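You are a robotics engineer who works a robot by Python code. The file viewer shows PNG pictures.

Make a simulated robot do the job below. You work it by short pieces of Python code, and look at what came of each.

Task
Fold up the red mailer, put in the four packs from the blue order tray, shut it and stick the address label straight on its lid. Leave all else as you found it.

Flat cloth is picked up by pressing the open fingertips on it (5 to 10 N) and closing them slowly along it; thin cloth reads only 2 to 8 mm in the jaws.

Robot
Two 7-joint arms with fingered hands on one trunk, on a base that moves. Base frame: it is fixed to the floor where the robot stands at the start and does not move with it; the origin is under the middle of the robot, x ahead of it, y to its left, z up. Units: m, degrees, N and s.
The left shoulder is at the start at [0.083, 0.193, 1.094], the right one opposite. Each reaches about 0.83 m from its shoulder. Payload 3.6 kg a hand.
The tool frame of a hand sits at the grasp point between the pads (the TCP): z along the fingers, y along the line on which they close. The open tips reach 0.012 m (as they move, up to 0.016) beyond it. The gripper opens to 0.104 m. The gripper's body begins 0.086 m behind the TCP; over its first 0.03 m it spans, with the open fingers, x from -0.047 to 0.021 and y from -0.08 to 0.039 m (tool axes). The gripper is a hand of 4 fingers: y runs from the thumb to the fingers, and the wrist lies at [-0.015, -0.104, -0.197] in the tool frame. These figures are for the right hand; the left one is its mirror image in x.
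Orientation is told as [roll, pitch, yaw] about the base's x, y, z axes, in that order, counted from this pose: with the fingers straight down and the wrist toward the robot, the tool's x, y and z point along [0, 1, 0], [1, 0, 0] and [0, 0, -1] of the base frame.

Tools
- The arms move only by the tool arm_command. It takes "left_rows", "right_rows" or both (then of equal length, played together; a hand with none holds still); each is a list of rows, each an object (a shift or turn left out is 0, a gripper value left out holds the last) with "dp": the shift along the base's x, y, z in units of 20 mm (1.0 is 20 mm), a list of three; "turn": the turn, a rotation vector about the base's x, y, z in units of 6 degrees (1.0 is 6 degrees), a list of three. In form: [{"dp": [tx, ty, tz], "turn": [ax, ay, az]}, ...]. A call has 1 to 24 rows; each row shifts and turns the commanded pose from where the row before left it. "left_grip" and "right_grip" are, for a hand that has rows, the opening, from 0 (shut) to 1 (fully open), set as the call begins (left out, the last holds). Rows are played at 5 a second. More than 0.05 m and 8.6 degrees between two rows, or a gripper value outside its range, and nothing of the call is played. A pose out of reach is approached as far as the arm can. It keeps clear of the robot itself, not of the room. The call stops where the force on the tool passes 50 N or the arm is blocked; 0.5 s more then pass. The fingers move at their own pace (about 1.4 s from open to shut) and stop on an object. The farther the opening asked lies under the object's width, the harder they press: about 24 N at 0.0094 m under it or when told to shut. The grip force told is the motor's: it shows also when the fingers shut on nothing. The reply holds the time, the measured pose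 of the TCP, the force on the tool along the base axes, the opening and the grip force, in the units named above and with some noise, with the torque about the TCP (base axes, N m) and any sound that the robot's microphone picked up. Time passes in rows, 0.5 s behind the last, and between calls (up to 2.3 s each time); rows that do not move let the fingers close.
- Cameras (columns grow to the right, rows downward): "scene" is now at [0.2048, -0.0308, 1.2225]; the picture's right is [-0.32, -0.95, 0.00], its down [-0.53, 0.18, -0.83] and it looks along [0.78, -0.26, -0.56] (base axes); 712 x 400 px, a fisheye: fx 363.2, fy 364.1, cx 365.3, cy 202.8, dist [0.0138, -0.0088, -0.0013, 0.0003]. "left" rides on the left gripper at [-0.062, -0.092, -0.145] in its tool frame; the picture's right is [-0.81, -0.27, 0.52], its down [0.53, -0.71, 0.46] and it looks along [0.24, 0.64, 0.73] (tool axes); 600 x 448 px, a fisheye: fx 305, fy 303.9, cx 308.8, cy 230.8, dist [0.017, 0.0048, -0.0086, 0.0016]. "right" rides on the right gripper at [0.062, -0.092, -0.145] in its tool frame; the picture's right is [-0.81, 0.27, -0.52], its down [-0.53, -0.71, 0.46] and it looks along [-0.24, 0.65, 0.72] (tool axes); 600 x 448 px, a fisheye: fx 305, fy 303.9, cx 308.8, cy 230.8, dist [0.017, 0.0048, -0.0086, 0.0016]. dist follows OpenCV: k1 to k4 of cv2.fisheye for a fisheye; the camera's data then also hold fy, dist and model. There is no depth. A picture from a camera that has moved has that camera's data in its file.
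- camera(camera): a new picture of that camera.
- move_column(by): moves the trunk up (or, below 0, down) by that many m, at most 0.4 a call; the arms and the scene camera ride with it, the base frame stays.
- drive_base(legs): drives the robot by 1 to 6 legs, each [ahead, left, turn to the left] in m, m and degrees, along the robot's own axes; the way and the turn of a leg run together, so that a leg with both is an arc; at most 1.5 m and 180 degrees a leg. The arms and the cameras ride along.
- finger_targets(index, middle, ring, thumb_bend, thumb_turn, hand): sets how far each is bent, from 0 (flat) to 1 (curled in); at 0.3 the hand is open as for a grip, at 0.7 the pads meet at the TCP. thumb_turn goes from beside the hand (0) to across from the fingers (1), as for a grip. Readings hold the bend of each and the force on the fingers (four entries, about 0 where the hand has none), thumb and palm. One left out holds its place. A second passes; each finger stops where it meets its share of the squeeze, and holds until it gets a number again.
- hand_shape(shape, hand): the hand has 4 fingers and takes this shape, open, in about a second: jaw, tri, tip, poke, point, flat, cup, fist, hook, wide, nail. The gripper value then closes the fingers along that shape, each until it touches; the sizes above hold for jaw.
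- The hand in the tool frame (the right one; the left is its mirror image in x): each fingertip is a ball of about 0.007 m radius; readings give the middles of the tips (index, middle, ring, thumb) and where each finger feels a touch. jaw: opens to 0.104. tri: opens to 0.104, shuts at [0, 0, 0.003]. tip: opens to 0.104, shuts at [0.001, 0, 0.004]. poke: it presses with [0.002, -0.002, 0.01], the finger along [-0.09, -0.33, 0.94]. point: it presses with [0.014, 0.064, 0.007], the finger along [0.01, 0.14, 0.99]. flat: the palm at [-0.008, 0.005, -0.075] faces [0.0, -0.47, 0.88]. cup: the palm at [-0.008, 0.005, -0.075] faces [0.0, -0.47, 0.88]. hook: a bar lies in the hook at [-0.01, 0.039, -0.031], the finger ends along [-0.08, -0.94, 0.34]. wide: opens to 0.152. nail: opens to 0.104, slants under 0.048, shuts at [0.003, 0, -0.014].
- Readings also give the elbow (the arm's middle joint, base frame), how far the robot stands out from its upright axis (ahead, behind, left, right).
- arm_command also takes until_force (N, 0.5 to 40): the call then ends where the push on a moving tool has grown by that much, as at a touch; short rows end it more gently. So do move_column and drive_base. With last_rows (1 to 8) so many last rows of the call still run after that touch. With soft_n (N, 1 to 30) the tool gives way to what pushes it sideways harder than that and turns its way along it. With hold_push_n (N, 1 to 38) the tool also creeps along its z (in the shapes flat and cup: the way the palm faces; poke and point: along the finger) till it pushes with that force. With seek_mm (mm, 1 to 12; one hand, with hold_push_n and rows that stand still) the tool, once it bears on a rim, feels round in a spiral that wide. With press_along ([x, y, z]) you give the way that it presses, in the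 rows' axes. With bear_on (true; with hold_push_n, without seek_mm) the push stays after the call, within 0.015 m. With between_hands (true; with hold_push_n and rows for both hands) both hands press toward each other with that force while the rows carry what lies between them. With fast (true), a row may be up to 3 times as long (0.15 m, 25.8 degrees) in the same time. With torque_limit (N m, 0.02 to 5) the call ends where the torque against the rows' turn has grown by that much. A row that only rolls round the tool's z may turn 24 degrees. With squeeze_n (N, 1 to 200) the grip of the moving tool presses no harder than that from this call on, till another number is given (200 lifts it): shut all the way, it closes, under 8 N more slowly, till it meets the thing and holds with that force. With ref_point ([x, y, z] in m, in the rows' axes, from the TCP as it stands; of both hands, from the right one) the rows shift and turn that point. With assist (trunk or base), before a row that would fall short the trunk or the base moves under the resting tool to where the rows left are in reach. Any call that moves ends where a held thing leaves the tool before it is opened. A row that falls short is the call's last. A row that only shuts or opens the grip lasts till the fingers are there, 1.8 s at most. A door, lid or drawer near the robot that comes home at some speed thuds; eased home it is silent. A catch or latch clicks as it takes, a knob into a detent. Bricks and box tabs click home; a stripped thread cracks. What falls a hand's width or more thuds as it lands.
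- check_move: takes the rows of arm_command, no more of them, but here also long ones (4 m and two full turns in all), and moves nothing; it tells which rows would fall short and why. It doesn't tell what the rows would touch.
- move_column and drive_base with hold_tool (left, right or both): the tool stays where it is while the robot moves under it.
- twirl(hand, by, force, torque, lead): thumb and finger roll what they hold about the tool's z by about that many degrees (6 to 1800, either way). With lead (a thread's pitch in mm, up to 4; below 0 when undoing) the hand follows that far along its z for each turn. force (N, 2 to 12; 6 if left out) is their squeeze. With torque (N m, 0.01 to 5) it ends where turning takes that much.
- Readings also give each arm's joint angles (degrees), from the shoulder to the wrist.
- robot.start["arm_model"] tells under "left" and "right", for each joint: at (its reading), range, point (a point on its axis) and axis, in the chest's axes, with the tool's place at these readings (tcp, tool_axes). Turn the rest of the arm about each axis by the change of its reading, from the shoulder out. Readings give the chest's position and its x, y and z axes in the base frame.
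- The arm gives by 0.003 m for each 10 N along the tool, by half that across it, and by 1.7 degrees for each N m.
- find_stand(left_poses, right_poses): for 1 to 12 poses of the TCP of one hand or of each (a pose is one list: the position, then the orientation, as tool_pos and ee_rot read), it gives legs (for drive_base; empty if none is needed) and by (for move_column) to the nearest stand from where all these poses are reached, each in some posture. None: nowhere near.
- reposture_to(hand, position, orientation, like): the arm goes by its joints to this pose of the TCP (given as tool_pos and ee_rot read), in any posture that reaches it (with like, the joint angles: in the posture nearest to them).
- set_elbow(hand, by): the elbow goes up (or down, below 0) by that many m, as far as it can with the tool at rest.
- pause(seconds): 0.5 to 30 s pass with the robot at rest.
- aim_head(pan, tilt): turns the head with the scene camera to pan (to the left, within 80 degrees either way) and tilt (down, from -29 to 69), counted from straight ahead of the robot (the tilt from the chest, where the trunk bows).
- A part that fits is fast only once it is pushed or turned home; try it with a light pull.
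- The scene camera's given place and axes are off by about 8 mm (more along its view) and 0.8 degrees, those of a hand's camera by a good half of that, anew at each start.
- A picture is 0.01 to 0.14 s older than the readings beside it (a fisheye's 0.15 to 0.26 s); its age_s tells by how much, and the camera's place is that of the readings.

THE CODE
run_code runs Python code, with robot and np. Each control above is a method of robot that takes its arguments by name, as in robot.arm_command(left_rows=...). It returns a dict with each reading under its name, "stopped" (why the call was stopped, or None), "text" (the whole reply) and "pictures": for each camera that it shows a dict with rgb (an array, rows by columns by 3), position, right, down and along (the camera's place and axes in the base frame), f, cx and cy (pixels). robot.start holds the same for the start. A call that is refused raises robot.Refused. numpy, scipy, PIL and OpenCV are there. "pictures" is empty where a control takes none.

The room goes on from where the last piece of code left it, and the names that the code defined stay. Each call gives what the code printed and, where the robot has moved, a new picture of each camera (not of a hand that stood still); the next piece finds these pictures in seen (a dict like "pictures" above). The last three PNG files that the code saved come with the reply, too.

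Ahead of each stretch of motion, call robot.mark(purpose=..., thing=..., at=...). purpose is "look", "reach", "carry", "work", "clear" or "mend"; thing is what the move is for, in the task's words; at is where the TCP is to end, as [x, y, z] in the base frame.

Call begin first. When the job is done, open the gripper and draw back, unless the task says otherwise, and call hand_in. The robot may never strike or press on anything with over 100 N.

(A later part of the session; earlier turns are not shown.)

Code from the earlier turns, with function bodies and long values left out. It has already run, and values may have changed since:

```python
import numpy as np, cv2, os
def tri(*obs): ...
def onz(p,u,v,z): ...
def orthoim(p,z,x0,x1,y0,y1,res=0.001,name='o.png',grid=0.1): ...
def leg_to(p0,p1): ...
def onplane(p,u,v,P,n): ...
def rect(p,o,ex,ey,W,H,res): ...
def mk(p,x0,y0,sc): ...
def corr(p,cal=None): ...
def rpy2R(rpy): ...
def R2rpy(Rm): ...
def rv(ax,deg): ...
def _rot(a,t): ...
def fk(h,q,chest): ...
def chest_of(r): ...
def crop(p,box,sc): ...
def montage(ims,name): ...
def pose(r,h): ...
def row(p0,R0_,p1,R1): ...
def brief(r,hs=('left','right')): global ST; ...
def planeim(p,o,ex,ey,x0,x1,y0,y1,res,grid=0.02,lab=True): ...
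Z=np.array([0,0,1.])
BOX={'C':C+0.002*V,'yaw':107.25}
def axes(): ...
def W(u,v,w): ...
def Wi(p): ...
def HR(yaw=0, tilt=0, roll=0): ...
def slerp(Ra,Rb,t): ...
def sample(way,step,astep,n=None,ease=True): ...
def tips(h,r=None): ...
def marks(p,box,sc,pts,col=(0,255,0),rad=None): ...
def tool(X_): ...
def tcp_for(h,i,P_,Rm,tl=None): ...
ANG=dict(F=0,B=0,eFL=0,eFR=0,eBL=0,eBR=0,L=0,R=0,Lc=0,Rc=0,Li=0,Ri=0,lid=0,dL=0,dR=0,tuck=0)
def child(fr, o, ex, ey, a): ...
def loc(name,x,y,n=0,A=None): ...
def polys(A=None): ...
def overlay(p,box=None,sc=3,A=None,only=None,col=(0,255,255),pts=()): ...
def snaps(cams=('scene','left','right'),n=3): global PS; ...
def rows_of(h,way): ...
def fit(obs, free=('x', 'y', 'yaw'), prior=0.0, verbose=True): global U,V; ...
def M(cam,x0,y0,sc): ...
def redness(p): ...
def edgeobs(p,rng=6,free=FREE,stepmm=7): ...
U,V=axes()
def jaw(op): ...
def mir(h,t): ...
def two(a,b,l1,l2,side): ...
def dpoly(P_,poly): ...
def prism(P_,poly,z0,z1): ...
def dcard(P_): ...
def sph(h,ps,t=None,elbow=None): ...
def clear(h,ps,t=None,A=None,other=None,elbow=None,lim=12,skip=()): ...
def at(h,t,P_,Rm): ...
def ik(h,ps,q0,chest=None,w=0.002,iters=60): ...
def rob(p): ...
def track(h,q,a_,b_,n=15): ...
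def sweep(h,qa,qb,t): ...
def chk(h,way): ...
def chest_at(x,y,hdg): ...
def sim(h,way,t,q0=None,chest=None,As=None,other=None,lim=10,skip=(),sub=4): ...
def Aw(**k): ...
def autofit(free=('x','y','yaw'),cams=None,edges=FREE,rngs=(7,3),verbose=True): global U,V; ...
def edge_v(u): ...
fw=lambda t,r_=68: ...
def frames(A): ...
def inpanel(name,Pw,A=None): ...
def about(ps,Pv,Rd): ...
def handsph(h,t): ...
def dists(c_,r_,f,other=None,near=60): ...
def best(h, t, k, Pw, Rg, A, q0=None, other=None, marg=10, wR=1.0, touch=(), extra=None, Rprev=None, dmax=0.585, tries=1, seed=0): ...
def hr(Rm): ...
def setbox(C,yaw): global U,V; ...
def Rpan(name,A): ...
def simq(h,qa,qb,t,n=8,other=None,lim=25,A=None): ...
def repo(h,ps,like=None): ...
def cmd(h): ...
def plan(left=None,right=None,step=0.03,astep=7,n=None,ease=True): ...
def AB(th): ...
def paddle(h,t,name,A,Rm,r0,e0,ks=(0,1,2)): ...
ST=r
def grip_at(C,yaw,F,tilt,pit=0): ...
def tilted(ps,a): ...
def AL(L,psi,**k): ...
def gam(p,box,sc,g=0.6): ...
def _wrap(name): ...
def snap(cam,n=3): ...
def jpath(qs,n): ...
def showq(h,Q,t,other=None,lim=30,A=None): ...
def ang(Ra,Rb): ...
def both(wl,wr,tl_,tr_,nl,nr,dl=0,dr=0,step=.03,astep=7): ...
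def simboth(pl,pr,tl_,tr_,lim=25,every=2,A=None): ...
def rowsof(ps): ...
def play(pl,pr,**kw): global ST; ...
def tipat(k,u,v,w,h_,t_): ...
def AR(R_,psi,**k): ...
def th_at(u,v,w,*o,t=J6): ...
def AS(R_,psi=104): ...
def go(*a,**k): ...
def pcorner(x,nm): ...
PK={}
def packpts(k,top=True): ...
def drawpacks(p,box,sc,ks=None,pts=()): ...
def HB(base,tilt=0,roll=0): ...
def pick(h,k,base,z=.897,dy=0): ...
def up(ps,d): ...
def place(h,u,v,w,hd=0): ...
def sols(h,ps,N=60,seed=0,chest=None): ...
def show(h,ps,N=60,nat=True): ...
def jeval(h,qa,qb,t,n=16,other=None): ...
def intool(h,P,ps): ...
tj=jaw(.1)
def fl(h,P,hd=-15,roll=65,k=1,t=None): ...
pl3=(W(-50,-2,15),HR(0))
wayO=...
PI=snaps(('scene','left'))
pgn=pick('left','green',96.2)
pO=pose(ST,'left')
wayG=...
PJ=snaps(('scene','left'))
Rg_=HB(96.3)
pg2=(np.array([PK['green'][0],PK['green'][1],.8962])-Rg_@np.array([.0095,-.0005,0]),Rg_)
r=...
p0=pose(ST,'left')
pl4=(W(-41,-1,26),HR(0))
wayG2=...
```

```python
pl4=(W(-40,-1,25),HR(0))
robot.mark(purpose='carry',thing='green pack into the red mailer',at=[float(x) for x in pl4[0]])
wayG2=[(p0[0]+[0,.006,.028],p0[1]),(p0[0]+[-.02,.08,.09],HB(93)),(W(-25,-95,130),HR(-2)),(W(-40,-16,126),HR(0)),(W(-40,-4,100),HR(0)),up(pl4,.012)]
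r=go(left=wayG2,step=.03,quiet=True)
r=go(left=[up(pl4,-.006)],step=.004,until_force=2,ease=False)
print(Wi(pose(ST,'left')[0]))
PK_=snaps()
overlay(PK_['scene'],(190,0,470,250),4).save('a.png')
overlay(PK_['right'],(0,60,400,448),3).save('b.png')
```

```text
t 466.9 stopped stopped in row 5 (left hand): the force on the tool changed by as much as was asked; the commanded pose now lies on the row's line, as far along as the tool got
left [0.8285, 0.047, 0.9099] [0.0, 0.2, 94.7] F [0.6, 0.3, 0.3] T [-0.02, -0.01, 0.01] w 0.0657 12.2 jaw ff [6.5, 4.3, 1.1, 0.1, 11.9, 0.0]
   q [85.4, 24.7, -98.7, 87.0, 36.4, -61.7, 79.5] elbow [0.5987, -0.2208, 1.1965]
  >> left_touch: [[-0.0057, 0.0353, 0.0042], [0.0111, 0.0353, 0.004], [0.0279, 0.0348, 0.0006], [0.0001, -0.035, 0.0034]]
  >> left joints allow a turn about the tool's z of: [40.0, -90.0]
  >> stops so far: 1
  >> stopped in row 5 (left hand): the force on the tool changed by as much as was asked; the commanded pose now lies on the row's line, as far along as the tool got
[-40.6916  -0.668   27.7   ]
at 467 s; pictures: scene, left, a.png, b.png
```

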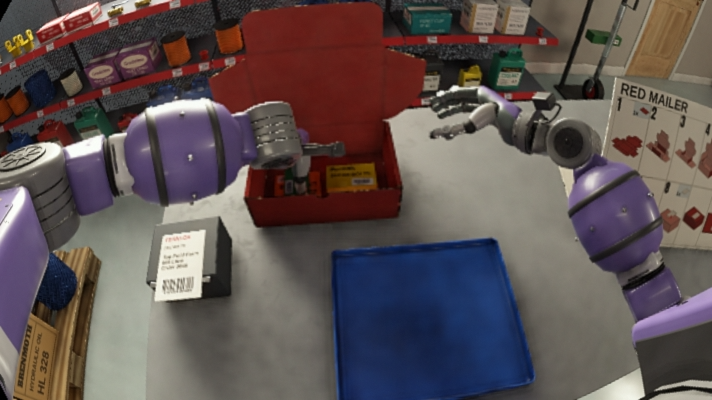

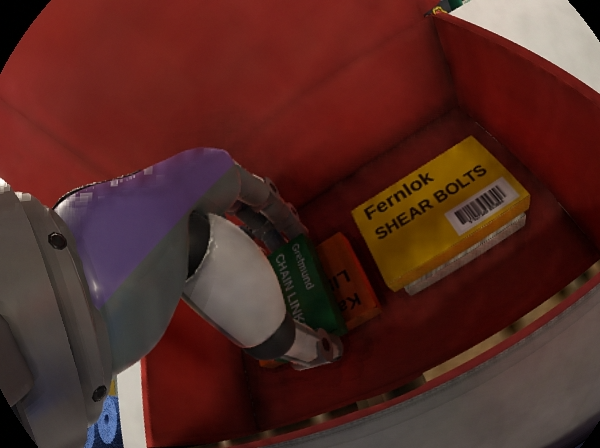

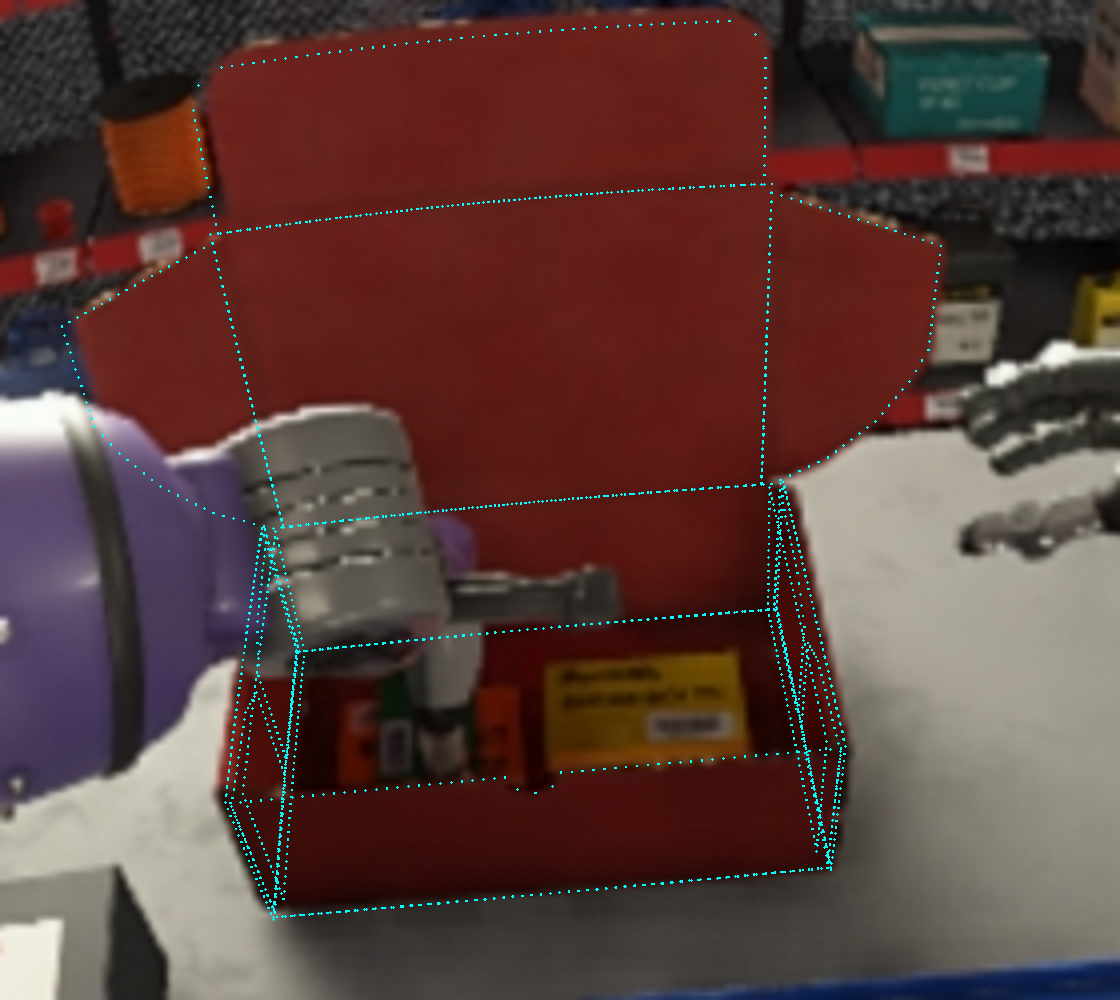

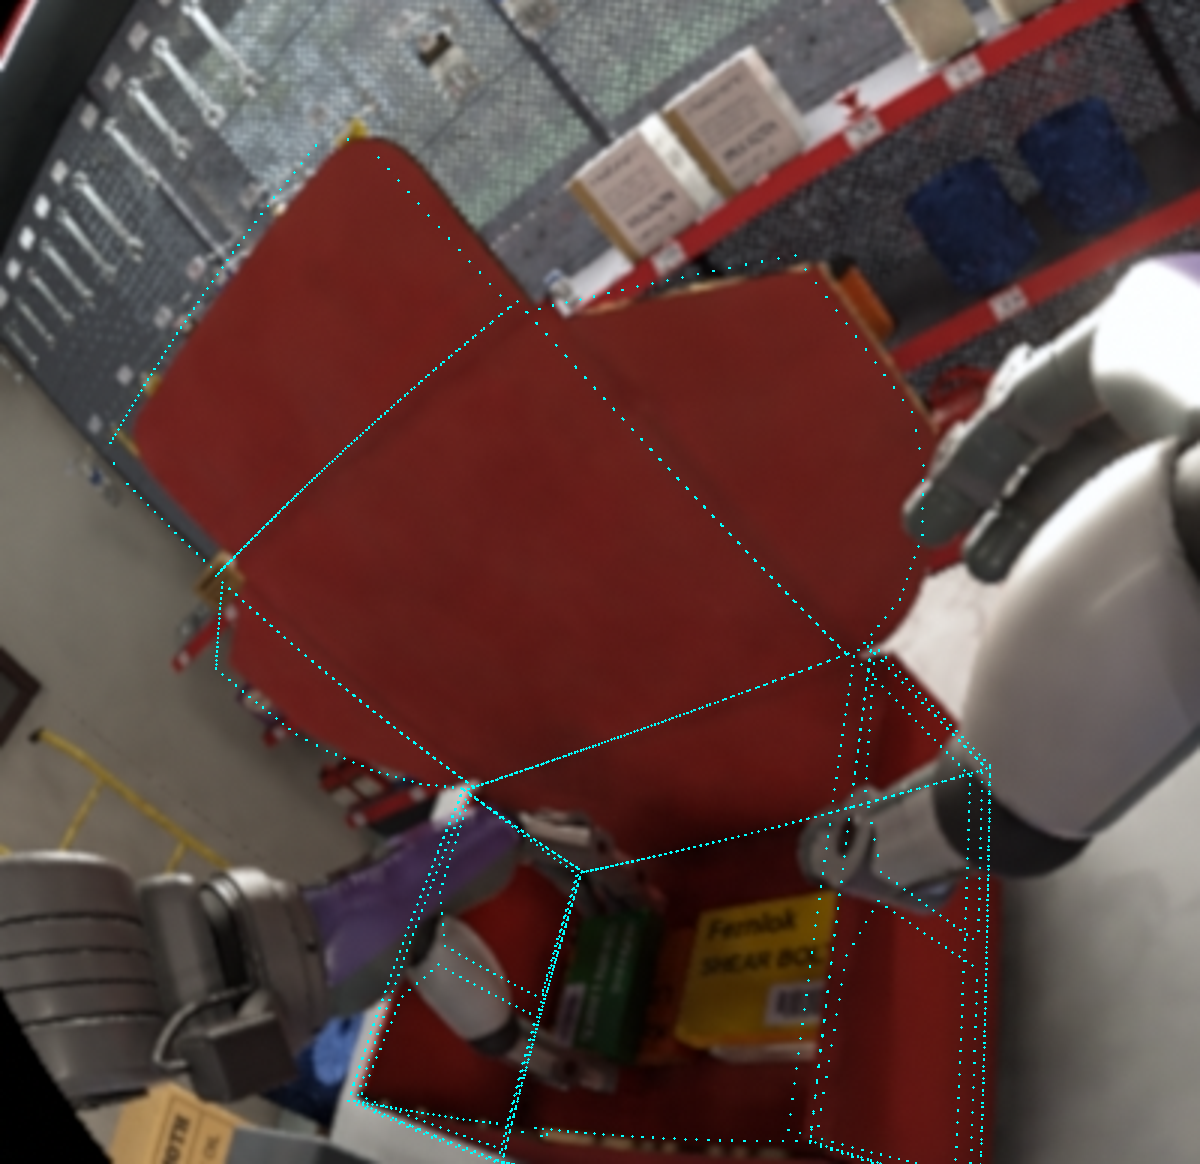

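```python
s_=mk(corr(PK_['scene']),190,0,4);r_c=mk(corr(PK_['right']),0,60,3)
print(tri(s_(942,243),r_c(822,264)),Wi(tri(s_(942,243),r_c(822,264))[0]))
print(tri(s_(72,315),r_c(230,662)),Wi(tri(s_(72,315),r_c(230,662))[0]))
def flapway(h,als,ys,xs,hds,roll=68,t=None,A0=None):
    s=1 if h=='right' else -1;nm='dR' if h=='right' else 'dL';t=tj if t is None else t;out=[];As=[]
    n_,c0,r0=handsph(h,t)
    for a,y,x,hd in zip(als,ys,xs,hds):
        A=dict(A0 or ANG);A[nm]=a;Rm=HR(s*hd,0,s*roll);f=frames(A)[nm];Nw=f[3]@np.array([U,V,Z])
        p,_=at(h,t[1],W(*loc(nm,x,y,-9.2,A)),Rm)
        for _ in range(6):p=p+Nw*dists(p+c0@Rm.T,r0,{nm:f})[nm].min()/1000
        out.append((p,Rm));As.append(A)
    return out,As
als=[0,20,45,70,90,110,128]
ysw=[54,52,50,49,50,52,53];xsw=[52,52,52,53,54,56,58];hds=[-12,-12,-12,-12,-14,-18,-22]
fw,fA=flapway('right',als,ysw,xsw,hds)
for w_,A in zip(fw,fA):print(A['dR'],Wi(w_[0]).round(),inpanel('dR',w_[0]+mir('right',tj)@w_[1].T,A).round().tolist())
pre=[(fl('right',(208,80,138),-13,67)),fl('right',(200,102,136),-12,68),(fw[0][0]+V*.011,fw[0][1])]
othL=sph('left',pose(ST,'left'),elbow=ST['left_elbow'])
q=sim('right',pre+fw,tj,As=[ANG]*3+fA,other=othL,lim=22)
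print(chk('right',pre+fw))
```

```text
(array([1.0495, 0.155 , 1.0865]), [0.0022, 0.0022]) [188.4303  88.8527 204.2606]
(array([0.6786, 0.1237, 1.0896]), [0.0021, 0.0021]) [-183.8302   88.0875  207.4149]
0 [155.  37. 147.] [[68.0, 49.0, -13.0], [52.0, 54.0, -12.0], [38.0, 64.0, -10.0], [63.0, 28.0, 100.0]]
20 [153.  17. 147.] [[68.0, 47.0, -9.0], [52.0, 52.0, -10.0], [38.0, 62.0, -11.0], [63.0, 66.0, 104.0]]
45 [145.  -2. 147.] [[68.0, 45.0, -9.0], [52.0, 50.0, -12.0], [38.0, 58.0, -18.0], [63.0, 111.0, 86.0]]
70 [130. -16. 148.] [[69.0, 46.0, -9.0], [53.0, 49.0, -14.0], [39.0, 54.0, -22.0], [64.0, 145.0, 49.0]]
90 [113. -24. 148.] [[70.0, 49.0, -9.0], [54.0, 50.0, -14.0], [40.0, 52.0, -24.0], [65.0, 161.0, 16.0]]
110 [ 91. -27. 150.] [[72.0, 52.0, -9.0], [56.0, 52.0, -15.0], [42.0, 52.0, -25.0], [67.0, 167.0, -16.0]]
128 [ 70. -23. 152.] [[74.0, 54.0, -9.0], [58.0, 53.0, -14.0], [44.0, 50.0, -24.0], [69.0, 164.0, -44.0]]
0 [ 31  36 -10  90  81 -41  31] err 0 d 0.467 [ 1.28 -0.32  1.06] {'f0-dR': 18, 't1-dR': 20, 't0-dR': 9}
1 [ 36  33 -11  83  84 -42  26] err 0 d 0.489 [ 1.27 -0.3   1.06] {'f0-dR': 19, 't1-dR': 21, 't0-dR': 15}
2 [ 37  31 -14  85  78 -40  31] err 0 d 0.482 [ 1.26 -0.3   1.05] {'t2-dR': 13, 'f1-dR': 11, 'f2-dR': 16, 'f0-dR': 10, 't1-dR': 14, 't0-dR': 15}
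3 [ 35  32 -14  88  77 -40  33] err 0 d 0.473 [ 1.26 -0.31  1.05] {'t2-dR': 4, 'f1-dR': 1, 'f2-dR': 8, 'f0-dR': 0, 't1-dR': 3, 't0-dR': 4}
4 [ 31  33 -13  93  76 -39  36] err 0 d 0.454 [ 1.27 -0.32  1.05] {'t2-dR': 4, 'f1-dR': 2, 'f2-dR': 10, 'f0-dR': 2, 't1-dR': 1, 't0-dR': 0}
5 [ 27  34 -12  98  72 -38  40] err 0 d 0.437 [ 1.27 -0.34  1.04] {'t2-dR': 9, 'f1-dR': 8, 'f2-dR': 16, 'f0-dR': 6, 't1-dR': 3, 't0-dR': 0}
6 [ 25  33 -12 103  68 -38  44] err 0 d 0.421 [ 1.27 -0.35  1.04] {'t2-dR': 13, 'f1-dR': 13, 'f2-dR': 22, 'f0-dR': 8, 't1-dR': 5, 't0-dR': 0}
7 [ 22  31 -12 107  58 -38  52] err 0 d 0.404 [ 1.26 -0.36  1.03] {'t2-dR': 15, 'f1-dR': 15, 'f0-dR': 9, 't1-dR': 5, 't0-dR': 0}
8 [ 21  24 -11 111  44 -41  60] err 0 d 0.388 [ 1.23 -0.37  1.01] {'t2-dR': 16, 'f1-dR': 15, 'f0-dR': 9, 't1-dR': 5, 't0-dR': 0}
9 [ 20  17 -11 113  32 -44  65] err 0 d 0.381 [ 1.19 -0.37  1.  ] {'t2-dR': 15, 'f1-dR': 14, 'f0-dR': 9, 't1-dR': 5, 't0-dR': 0, 'th-hand': 18, 't3-hand': 17}
every row is in reach
at 467 s; pictures: scene
```

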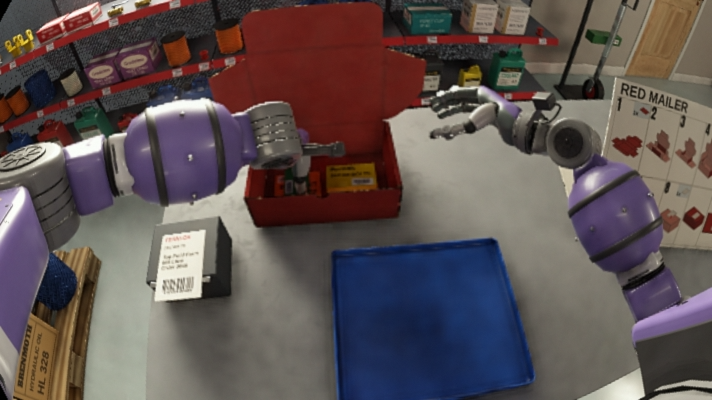

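```python
ANG['lid']=-2.;ANG['dL']=0.
t64=jaw(.064)
fw,fA=flapway('right',als,ysw,xsw,hds,t=t64)
pre=[fl('right',(213,80,138),-13,67,t=t64),fl('right',(204,104,136),-12,68,t=t64),(fw[0][0]+V*.011,fw[0][1])]
q=sim('right',pre+fw,t64,As=[ANG]*3+fA,other=othL,lim=16)
print(chk('right',pre+fw))
robot.mark(purpose='work',thing='hold the red mailer down',at=[float(x) for x in pose(ST,'left')[0]])
r=robot.arm_command(left_rows=[{'dp':[0,0,0]}]*4,left_grip=0,squeeze_n=200,hold_push_n=16,bear_on=True);brief(r,['left'])
robot.mark(purpose='reach',thing='right dust flap of the red mailer',at=[float(x) for x in fw[0][0]])
r=go(right=pre,step=.022,still=2);brief(r,['left'])
PL=snaps()
overlay(PL['right'],(100,100,400,350),4,pts=list(tips('right'))).save('a.png')
```

```text
0 [ 35  35 -10  84  84 -43  27] err 0 d 0.484 [ 1.28 -0.31  1.06] {'t0-dR': 14}
1 [ 40  32 -12  77  86 -44  22] err 0 d 0.508 [ 1.26 -0.28  1.06] {}
2 [ 40  30 -15  80  80 -41  28] err 0 d 0.498 [ 1.25 -0.28  1.06] {'t2-dR': 11, 'f1-dR': 13, 'f0-dR': 13, 't1-dR': 11, 't0-dR': 12}
3 [ 38  31 -14  83  79 -40  30] err 0 d 0.488 [ 1.25 -0.29  1.06] {'t2-dR': 3, 'f1-dR': 2, 'f2-dR': 9, 'f0-dR': 2, 't1-dR': 0, 't0-dR': 1}
4 [ 35  32 -14  88  78 -40  33] err 0 d 0.473 [ 1.26 -0.31  1.05] {'t2-dR': 5, 'f1-dR': 6, 'f2-dR': 12, 'f0-dR': 5, 't1-dR': 1, 't0-dR': 0}
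5 [ 31  33 -13  93  75 -39  37] err 0 d 0.454 [ 1.27 -0.32  1.05] {'t2-dR': 10, 'f1-dR': 11, 'f0-dR': 8, 't1-dR': 3, 't0-dR': 0}
6 [ 29  33 -14  98  70 -38  42] err 0 d 0.438 [ 1.27 -0.33  1.04] {'t2-dR': 14, 'f1-dR': 14, 'f0-dR': 9, 't1-dR': 5, 't0-dR': 0}
7 [ 26  31 -14 103  61 -38  50] err 0 d 0.421 [ 1.26 -0.34  1.03] {'t2-dR': 15, 'f1-dR': 15, 'f0-dR': 9, 't1-dR': 5, 't0-dR': 0}
8 [ 24  25 -13 107  46 -40  59] err 0 d 0.404 [ 1.23 -0.35  1.02] {'t2-dR': 15, 'f1-dR': 14, 'f0-dR': 8, 't1-dR': 5, 't0-dR': 0}
9 [ 24  18 -12 109  34 -43  64] err 0 d 0.397 [ 1.2  -0.35  1.  ] {'t2-dR': 14, 'f1-dR': 12, 'f0-dR': 7, 't1-dR': 5, 't0-dR': 0}
every row is in reach
t 467.8 stopped None
left [0.8309, 0.0483, 0.9066] [-0.1, -0.2, 94.8] F [-1.1, -1.3, 15.0] T [-0.17, 0.02, 0.01] w 0.0615 24.2 jaw ff [12.8, 7.8, 2.7, 0.0, 24.7, 0.0]
   q [84.9, 24.5, -98.6, 86.5, 35.8, -61.3, 79.6] elbow [0.6029, -0.2188, 1.1955]
  >> left_touch: [[-0.0068, 0.0348, 0.0037], [0.0115, 0.0353, 0.0028], [0.0275, 0.0339, 0.0015], [-0.0008, -0.0354, 0.0027]]
  >> left joints allow a turn about the tool's z of: [40.0, -90.0]
  >> stops so far: 1
t 470.4 stopped None
right [1.0228, 0.13, 1.0287] [67.9, 0.0, 82.6] F [-0.5, 0.7, 0.7] T [0.02, 0.01, -0.04] w 0.0641 0.0 jaw ff [0.1, 0.1, 0.1, 0.0, 0.0, 0.0]
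   q [40.3, 29.5, -14.4, 79.7, 80.0, -41.3, 27.8] elbow [1.2472, -0.283, 1.0606]
  >> left_touch: [[-0.0057, 0.0339, 0.0048], [0.011, 0.0343, 0.0038], [0.0285, 0.0347, 0.0008], [-0.0006, -0.035, 0.0025]]
  >> right joints allow a turn about the tool's z of: [110.0, -60.0]
  >> stops so far: 1
t 470.4 stopped None
left [0.831, 0.0483, 0.9067] [-0.1, -0.2, 94.7] F [-1.8, -1.3, 14.3] T [-0.17, 0.04, -0.03] w 0.0614 23.5 jaw ff [12.7, 7.5, 2.9, 0.0, 24.7, 0.0]
   q [85.0, 24.5, -98.6, 86.5, 35.8, -61.4, 79.6] elbow [0.6029, -0.2188, 1.1955]
  >> left_touch: [[-0.0057, 0.0339, 0.0048], [0.011, 0.0343, 0.0038], [0.0285, 0.0347, 0.0008], [-0.0006, -0.035, 0.0025]]
  >> right joints allow a turn about the tool's z of: [110.0, -60.0]
  >> stops so far: 1
at 470 s; pictures: scene, right, left, a.png
```

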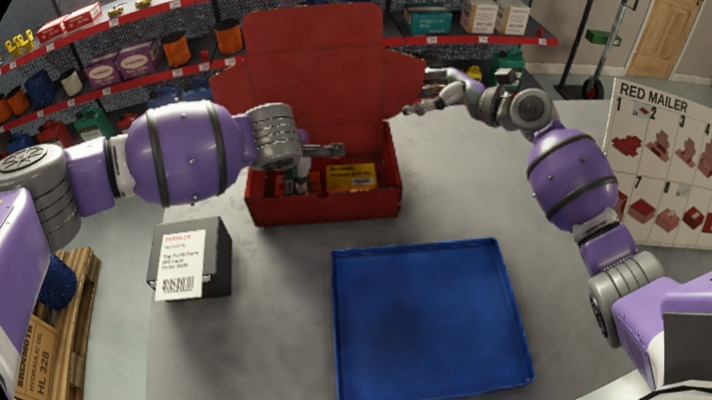

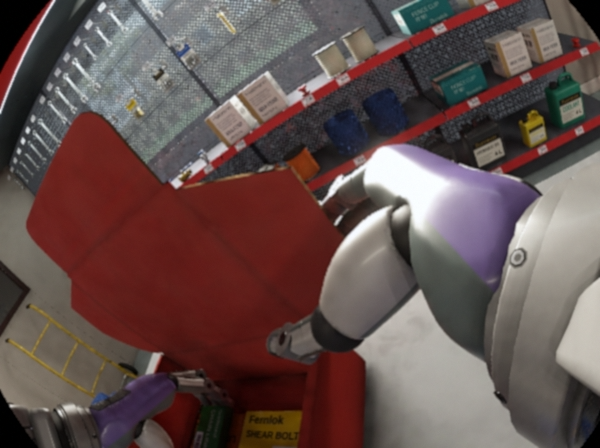

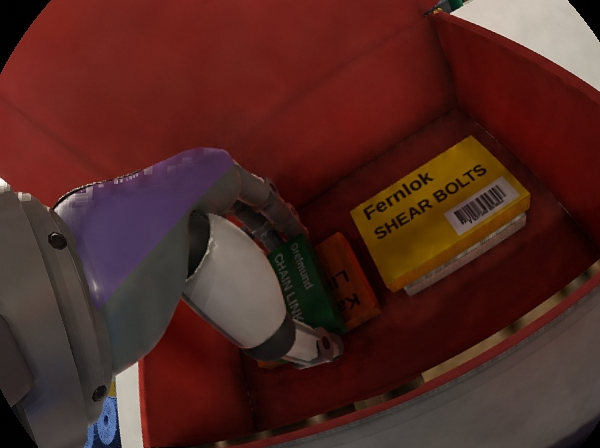

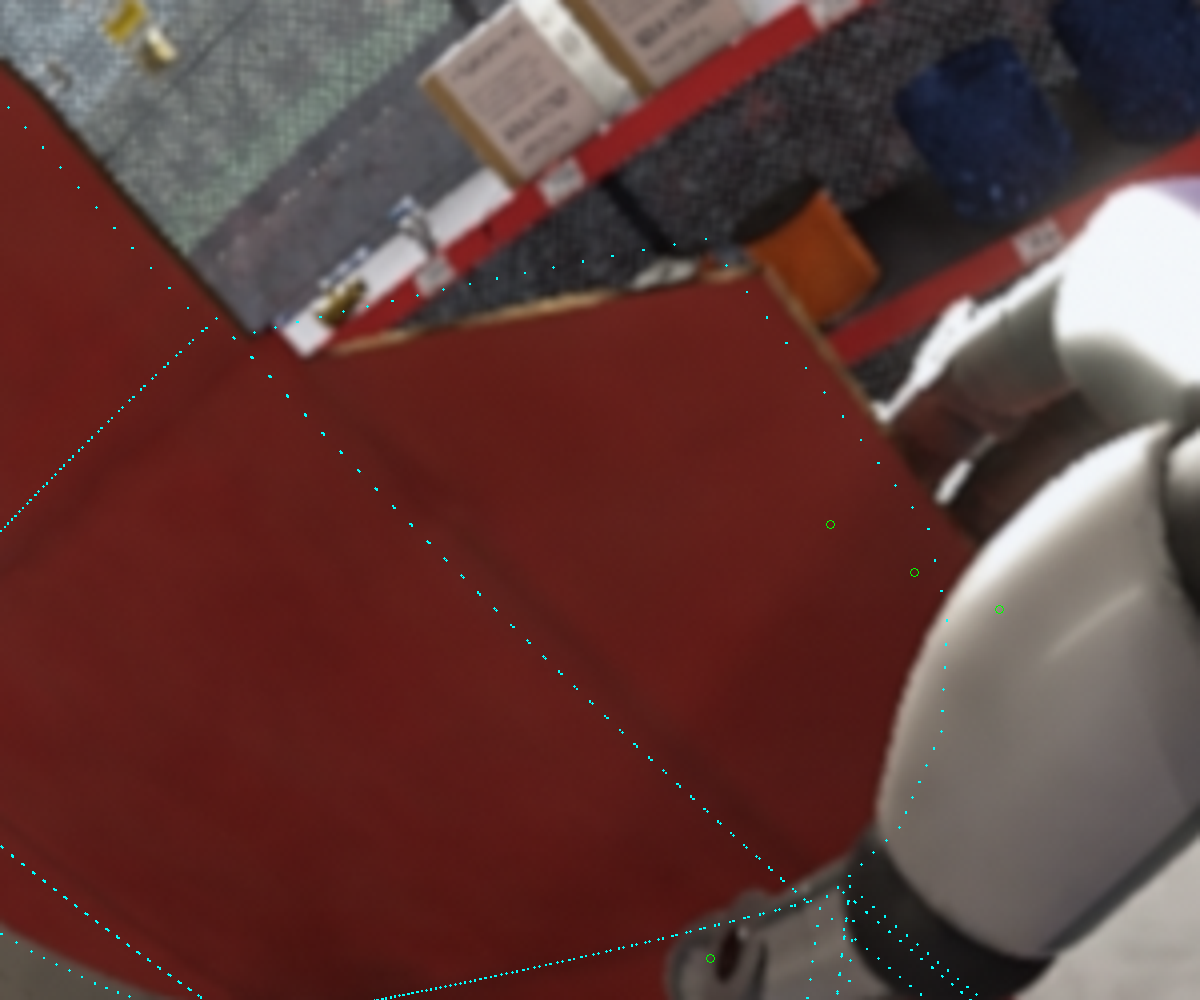

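```python
BOX['C'][:2]+=[.002,.001]
fw,fA=flapway('right',[0,15,30],[54,53,51],[52,52,52],[-12]*3,t=t64)
fend=flapway('right',[128],[53],[58],[-22],t=t64)[0][0]
robot.mark(purpose='work',thing='fold the right dust flap of the red mailer',at=[float(x) for x in fend[0]])
r=go(right=fw,step=.009,still=2);print(r['left_force'],r['left_tool_pos'])
PM=snaps()
A=Aw(dR=30)
overlay(PM['right'],(0,80,400,448),3,A=A,pts=list(tips('right'))).save('a.png')
overlay(PM['scene'],(190,0,470,250),4,A=A).save('b.png')
```

```text
t 472.5 stopped None
right [1.0224, 0.0949, 1.0298] [67.9, 0.0, 82.6] F [1.9, 2.4, -0.4] T [0.01, -0.03, -0.05] w 0.0641 0.1 jaw ff [0.3, 1.5, 0.4, 0.0, 0.0, 0.1]
   q [33.3, 32.3, -13.1, 89.9, 76.6, -39.9, 34.1] elbow [1.2655, -0.3102, 1.0488]
  >> left_touch: [[-0.0057, 0.0345, 0.0042], [0.0113, 0.0348, 0.0041], [0.0283, 0.0342, 0.0006], [-0.0003, -0.0348, 0.0032]]
  >> right_touch: [-, [-0.0116, 0.0339, 0.0042], [-0.0255, 0.0355, 0.0019], -]
  >> right joints allow a turn about the tool's z of: [130.0, -80.0]
  >> stops so far: 1
[-2.6, -1.8, 13.9] [0.8311, 0.0484, 0.9066]
at 472 s; pictures: scene, right, a.png, b.png
```

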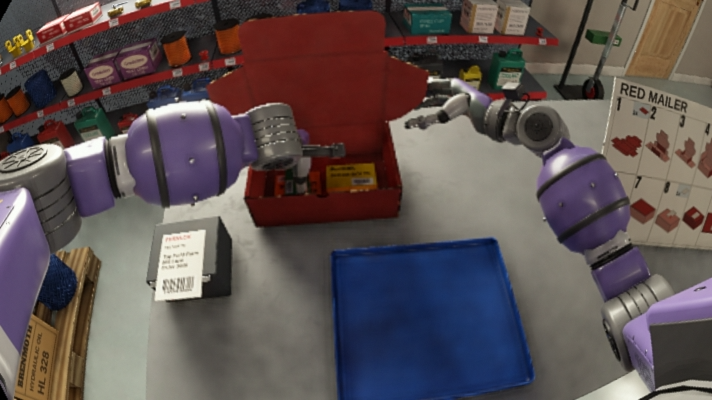

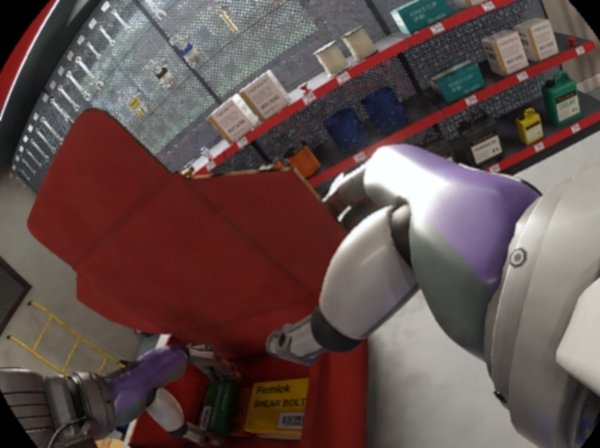

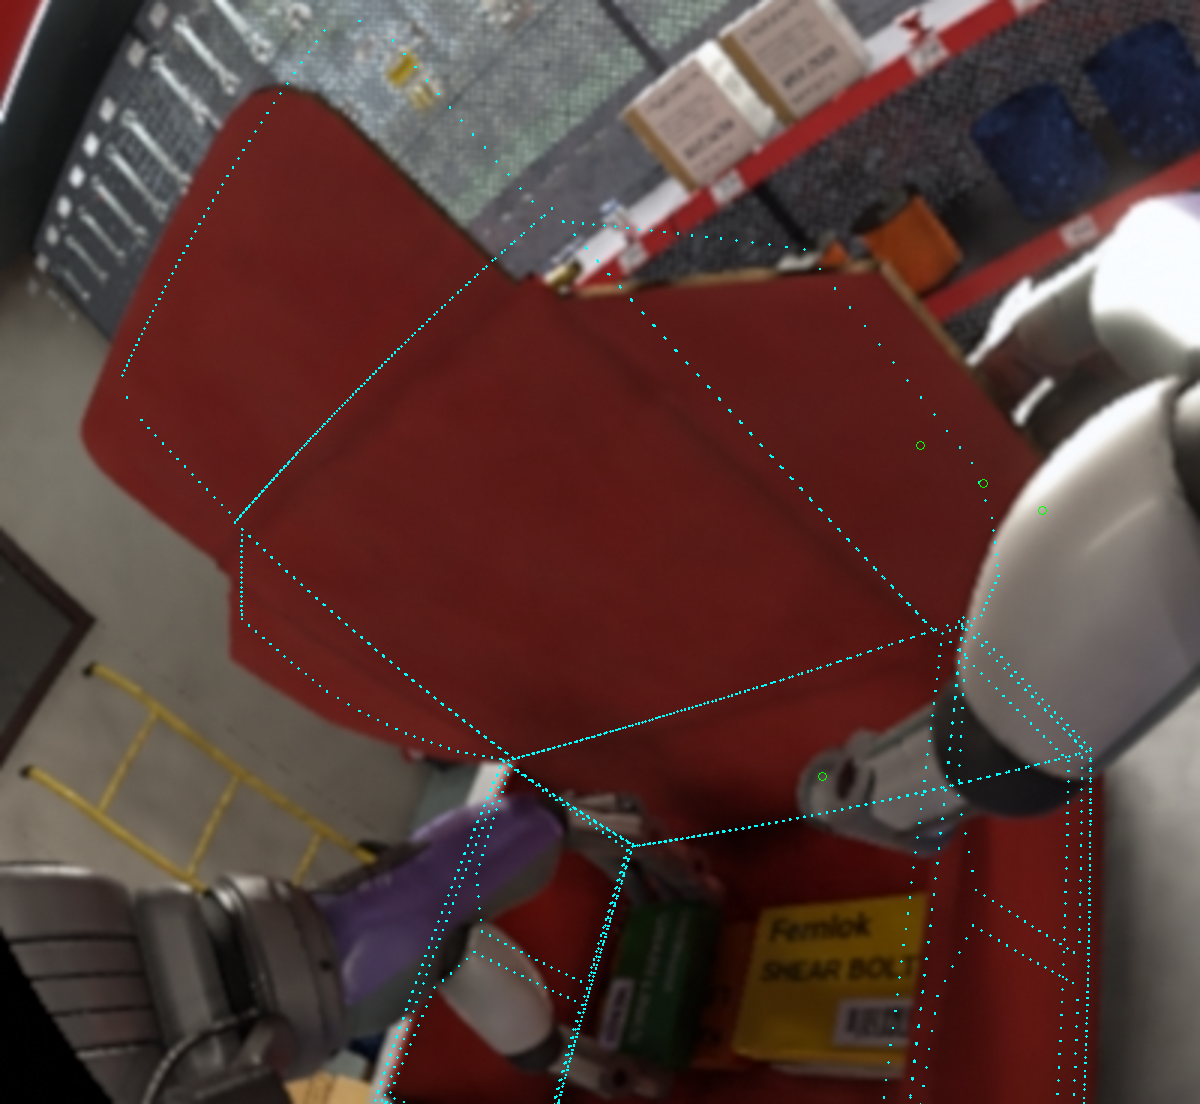

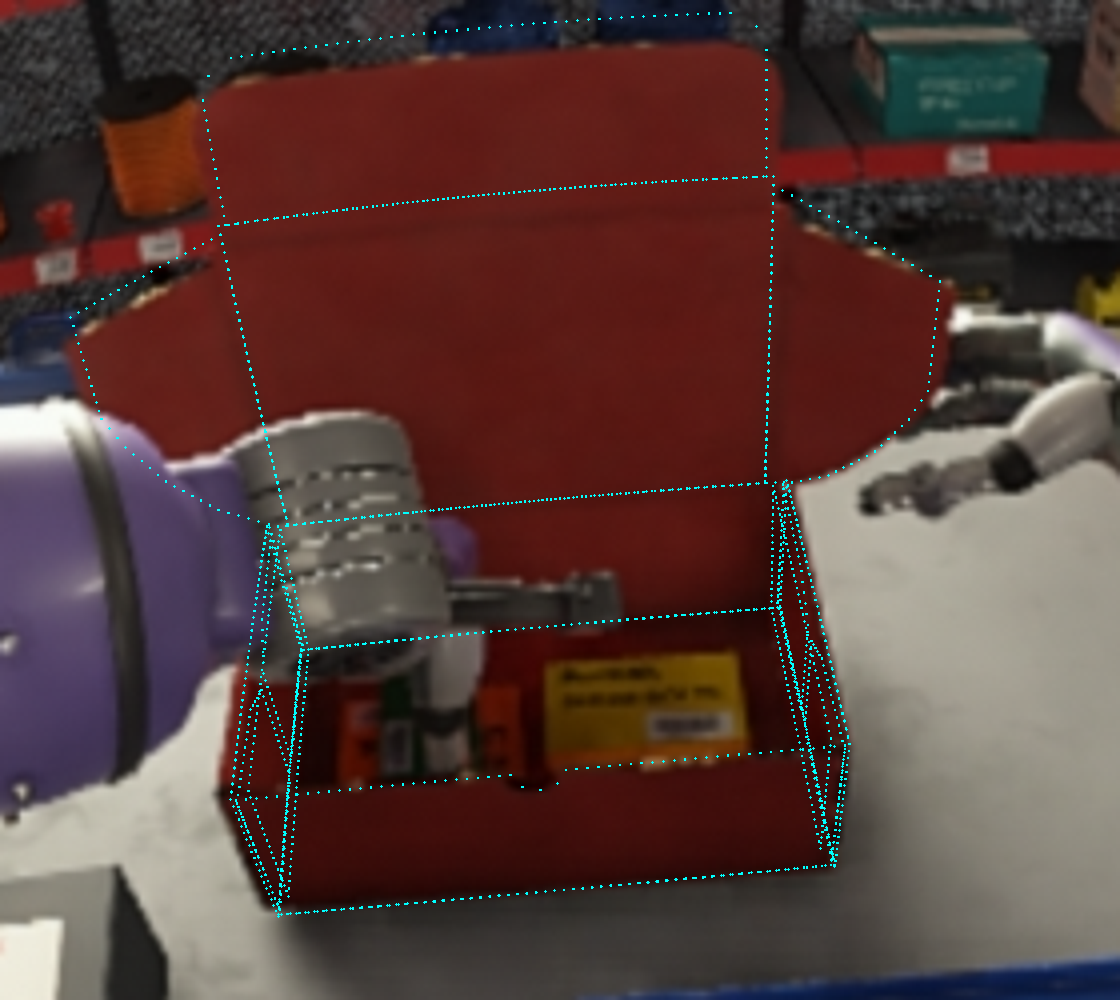

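```python
BOX['C'][:2]-=[.002,.001]
s_=mk(corr(PM['scene']),190,0,4);r_c=mk(corr(PM['right']),0,80,3)
ANG['dR']=20;ANG['lid']=5
fit([(s_(955,292),'dR',127,73),(r_c(880,266),'dR',127,73),(s_(66,340),'dL',127,73),(r_c(230,655),'dL',127,73),(s_(600,45),'tuck',(-95,72),(95,72)),(s_(350,68),'tuck',(-95,72),(95,72)),(r_c(150,240),'tuck',(-95,72),(95,72))],free=('lid','dR','tuck'))
print(inpanel('dR',tips('right')).round(1))
fw,fA=flapway('right',[45,60,75,90],[50,49,49,50],[52,52,53,54],[-12,-12,-13,-14],t=t64,A0=Aw(lid=2))
r=go(right=fw,step=.011,still=2);print(r['left_force'],r['left_tool_pos'])
PM=snaps()
A=Aw(dR=90,lid=2)
overlay(PM['right'],(0,80,400,448),3,A=A,pts=list(tips('right'))).save('a.png')
overlay(PM['scene'],(190,0,470,250),4,A=A).save('b.png')
```

```text
{'C': array([0.869 , 0.051 , 0.8822]), 'yaw': 94.7} {'lid': np.float64(6.8), 'dR': np.float64(15.3), 'tuck': np.float64(-5.6)} res [ -0.7   0.4 -13.7  -1.3  -2.6   1.4  -3.4  -0.3  -1.   -1.   -1.5]
[[70.2 46.  -9.1]
 [53.1 52.3 -9.1]
 [40.  60.7 -8.8]
 [74.3 52.6 70.3]]
t 474.5 stopped None
right [0.9874, 0.0502, 1.0292] [68.2, -0.1, 80.3] F [2.6, 1.2, 0.3] T [-0.02, 0.02, -0.18] w 0.0642 0.1 jaw ff [3.0, 0.0, 0.0, 0.0, 0.0, 0.0]
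   q [25.1, 30.2, -12.6, 103.1, 60.7, -37.9, 48.9] elbow [1.2606, -0.3476, 1.0312]
  >> left_touch: [[-0.006, 0.0348, 0.005], [0.0105, 0.0352, 0.0045], [0.0283, 0.0336, 0.0003], [-0.0002, -0.0347, 0.0027]]
  >> right_touch: [[0.0105, 0.042, 0.0116], -, -, -]
  >> right joints allow a turn about the tool's z of: [180.0, -10.0]
  >> stops so far: 1
[-2.1, -1.6, 13.4] [0.8311, 0.0485, 0.9066]
at 475 s; pictures: scene, right, a.png, b.png
```

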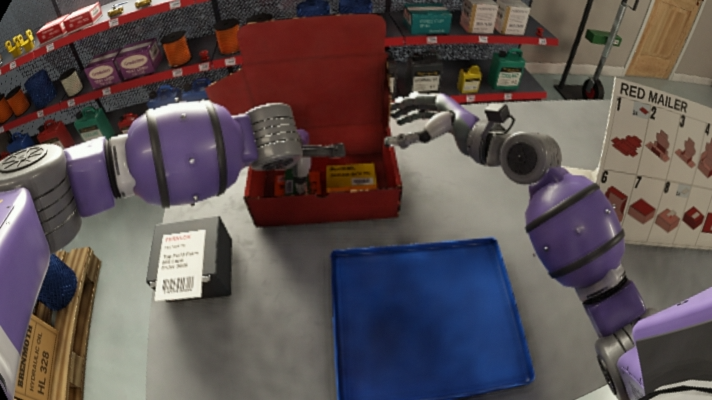

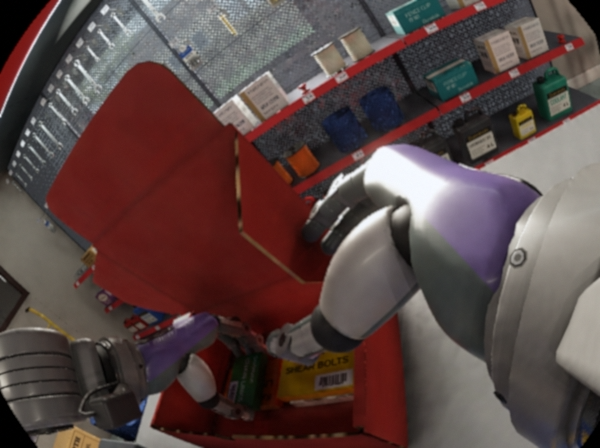

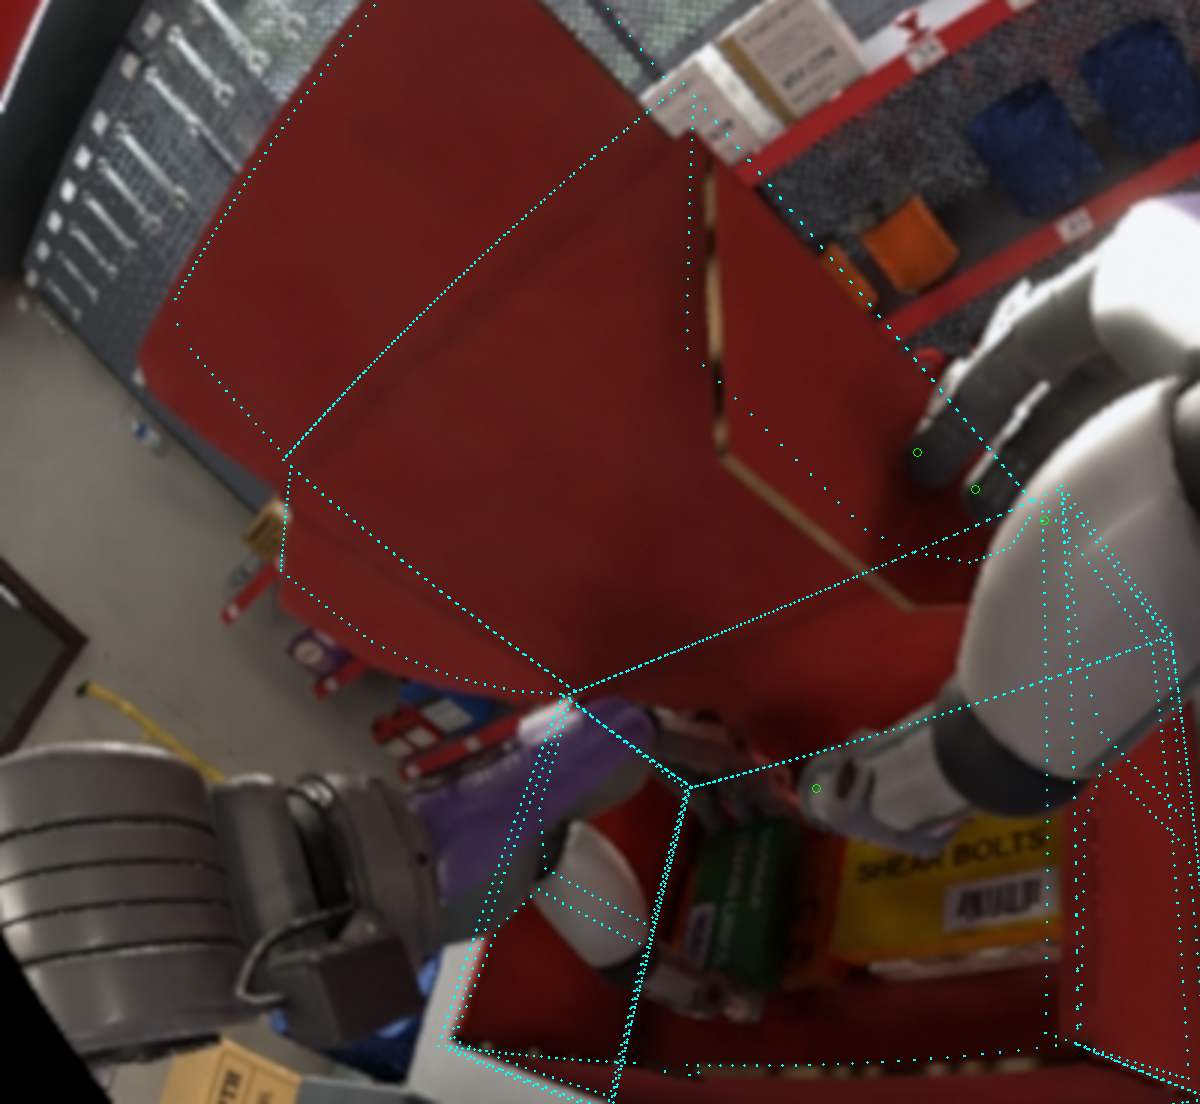

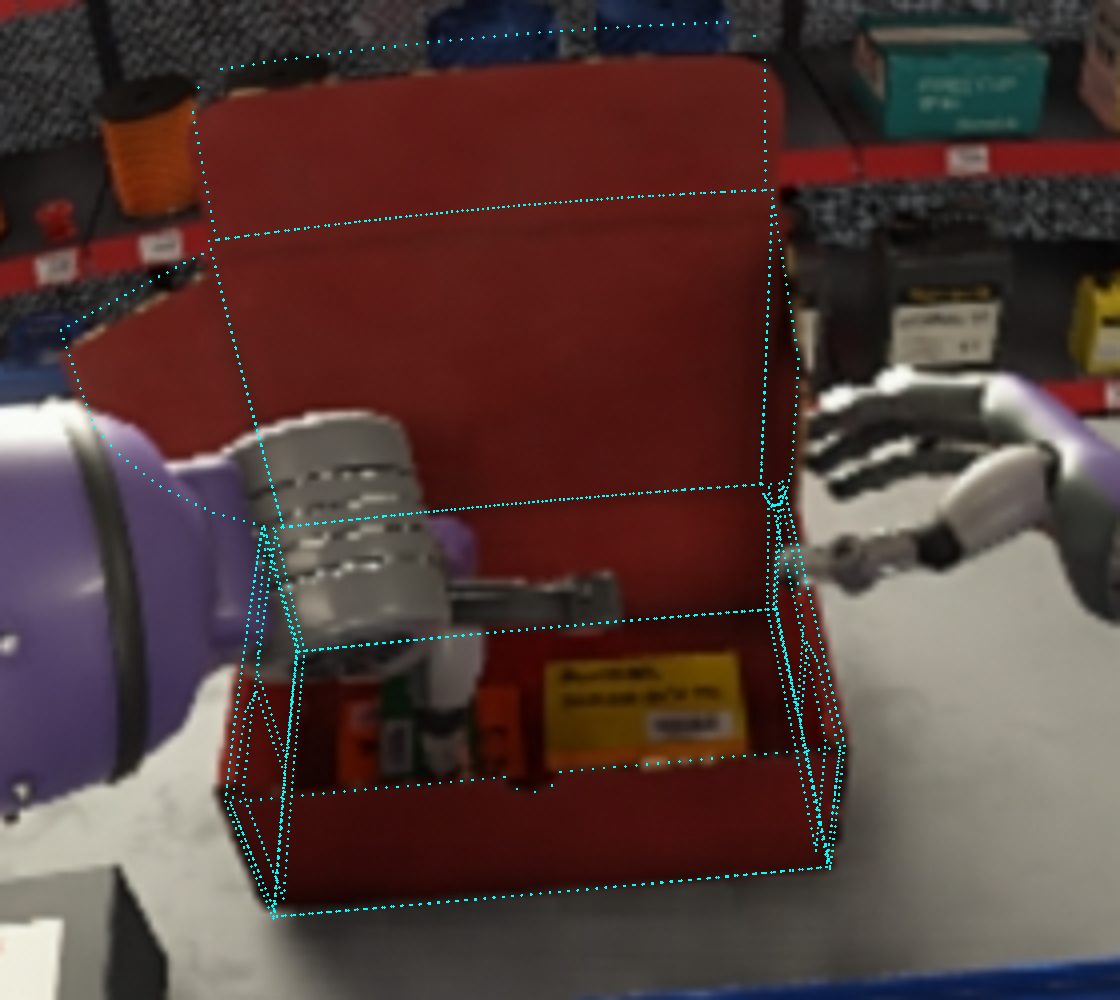

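```python
s_=mk(corr(PM['scene']),190,0,4);r_c=mk(corr(PM['right']),0,80,3)
ANG.update(dR=88,lid=8,tuck=0)
fit([(r_c(722,455),'dR',127,73),(s_(66,352),'dL',127,73),(s_(600,58),'tuck',(-95,72),(95,72)),(s_(350,80),'tuck',(-95,72),(95,72))],free=('lid','dR'))
print(inpanel('dR',tips('right')).round(1))
fw,fA=flapway('right',[103,116,128],[48,50,52],[56,57,58],[-16,-19,-22],t=t64,A0=Aw(lid=5))
q=sim('right',fw,t64,As=fA,other=othL,lim=16)
r=go(right=fw,step=.01,still=2);print(r['left_force'],r['left_tool_pos'])
PM=snaps()
A=Aw(dR=128,lid=4)
overlay(PM['right'],(0,80,400,448),3,A=A,pts=list(tips('right'))).save('a.png')
overlay(PM['scene'],(190,0,470,250),4,A=A).save('b.png')
overlay(PM['left'],(250,0,600,300),3,A=A).save('c.png')
```

```text
{'C': array([0.869 , 0.051 , 0.8822]), 'yaw': 94.7} {'lid': np.float64(10.4), 'dR': np.float64(87.8)} res [-0.9 -1.9 -3.5  1.6 -5.1 -5.3]
[[ 75.9  39.8  -7.3]
 [ 61.7  44.3 -13.1]
 [ 47.6  49.7 -22.7]
 [ 86.1 117.1  12.3]]
0 [ 24  27 -12 106  53 -39  54] err 0 d 0.410 [ 1.24 -0.35  1.02] {'f1-dR': 15, 'f0-dR': 9, 't1-dR': 6, 't0-dR': 0}
1 [ 22  23 -12 108  44 -41  59] err 0 d 0.400 [ 1.22 -0.36  1.01] {'f1-dR': 14, 'f0-dR': 8, 't1-dR': 6, 't0-dR': 0}
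2 [ 22  18 -11 110  35 -42  63] err 0 d 0.393 [ 1.2  -0.36  1.  ] {'f1-dR': 13, 'f0-dR': 7, 't1-dR': 6, 't0-dR': 0}
t 476.6 stopped None
right [0.9473, 0.0477, 1.0317] [68.0, -0.3, 73.4] F [1.8, -0.9, 0.8] T [0.03, -0.02, -0.06] w 0.0644 0.0 jaw ff [2.2, 0.0, 0.0, 0.0, 0.0, 0.1]
   q [22.3, 18.3, -11.6, 109.2, 36.0, -42.2, 62.3] elbow [1.1992, -0.3597, 1.0011]
  >> left_touch: [[-0.0051, 0.0349, 0.004], [0.0108, 0.0347, 0.0037], [0.0281, 0.0342, 0.0007], [0.0004, -0.0345, 0.0032]]
  >> right_touch: [[0.0103, 0.0428, 0.0117], -, -, -]
  >> right joints allow a turn about the tool's z of: [140.0, -30.0]
  >> stops so far: 1
[-1.2, -0.8, 13.8] [0.8311, 0.0485, 0.9066]
at 477 s; pictures: scene, right, a.png, b.png, c.png
```

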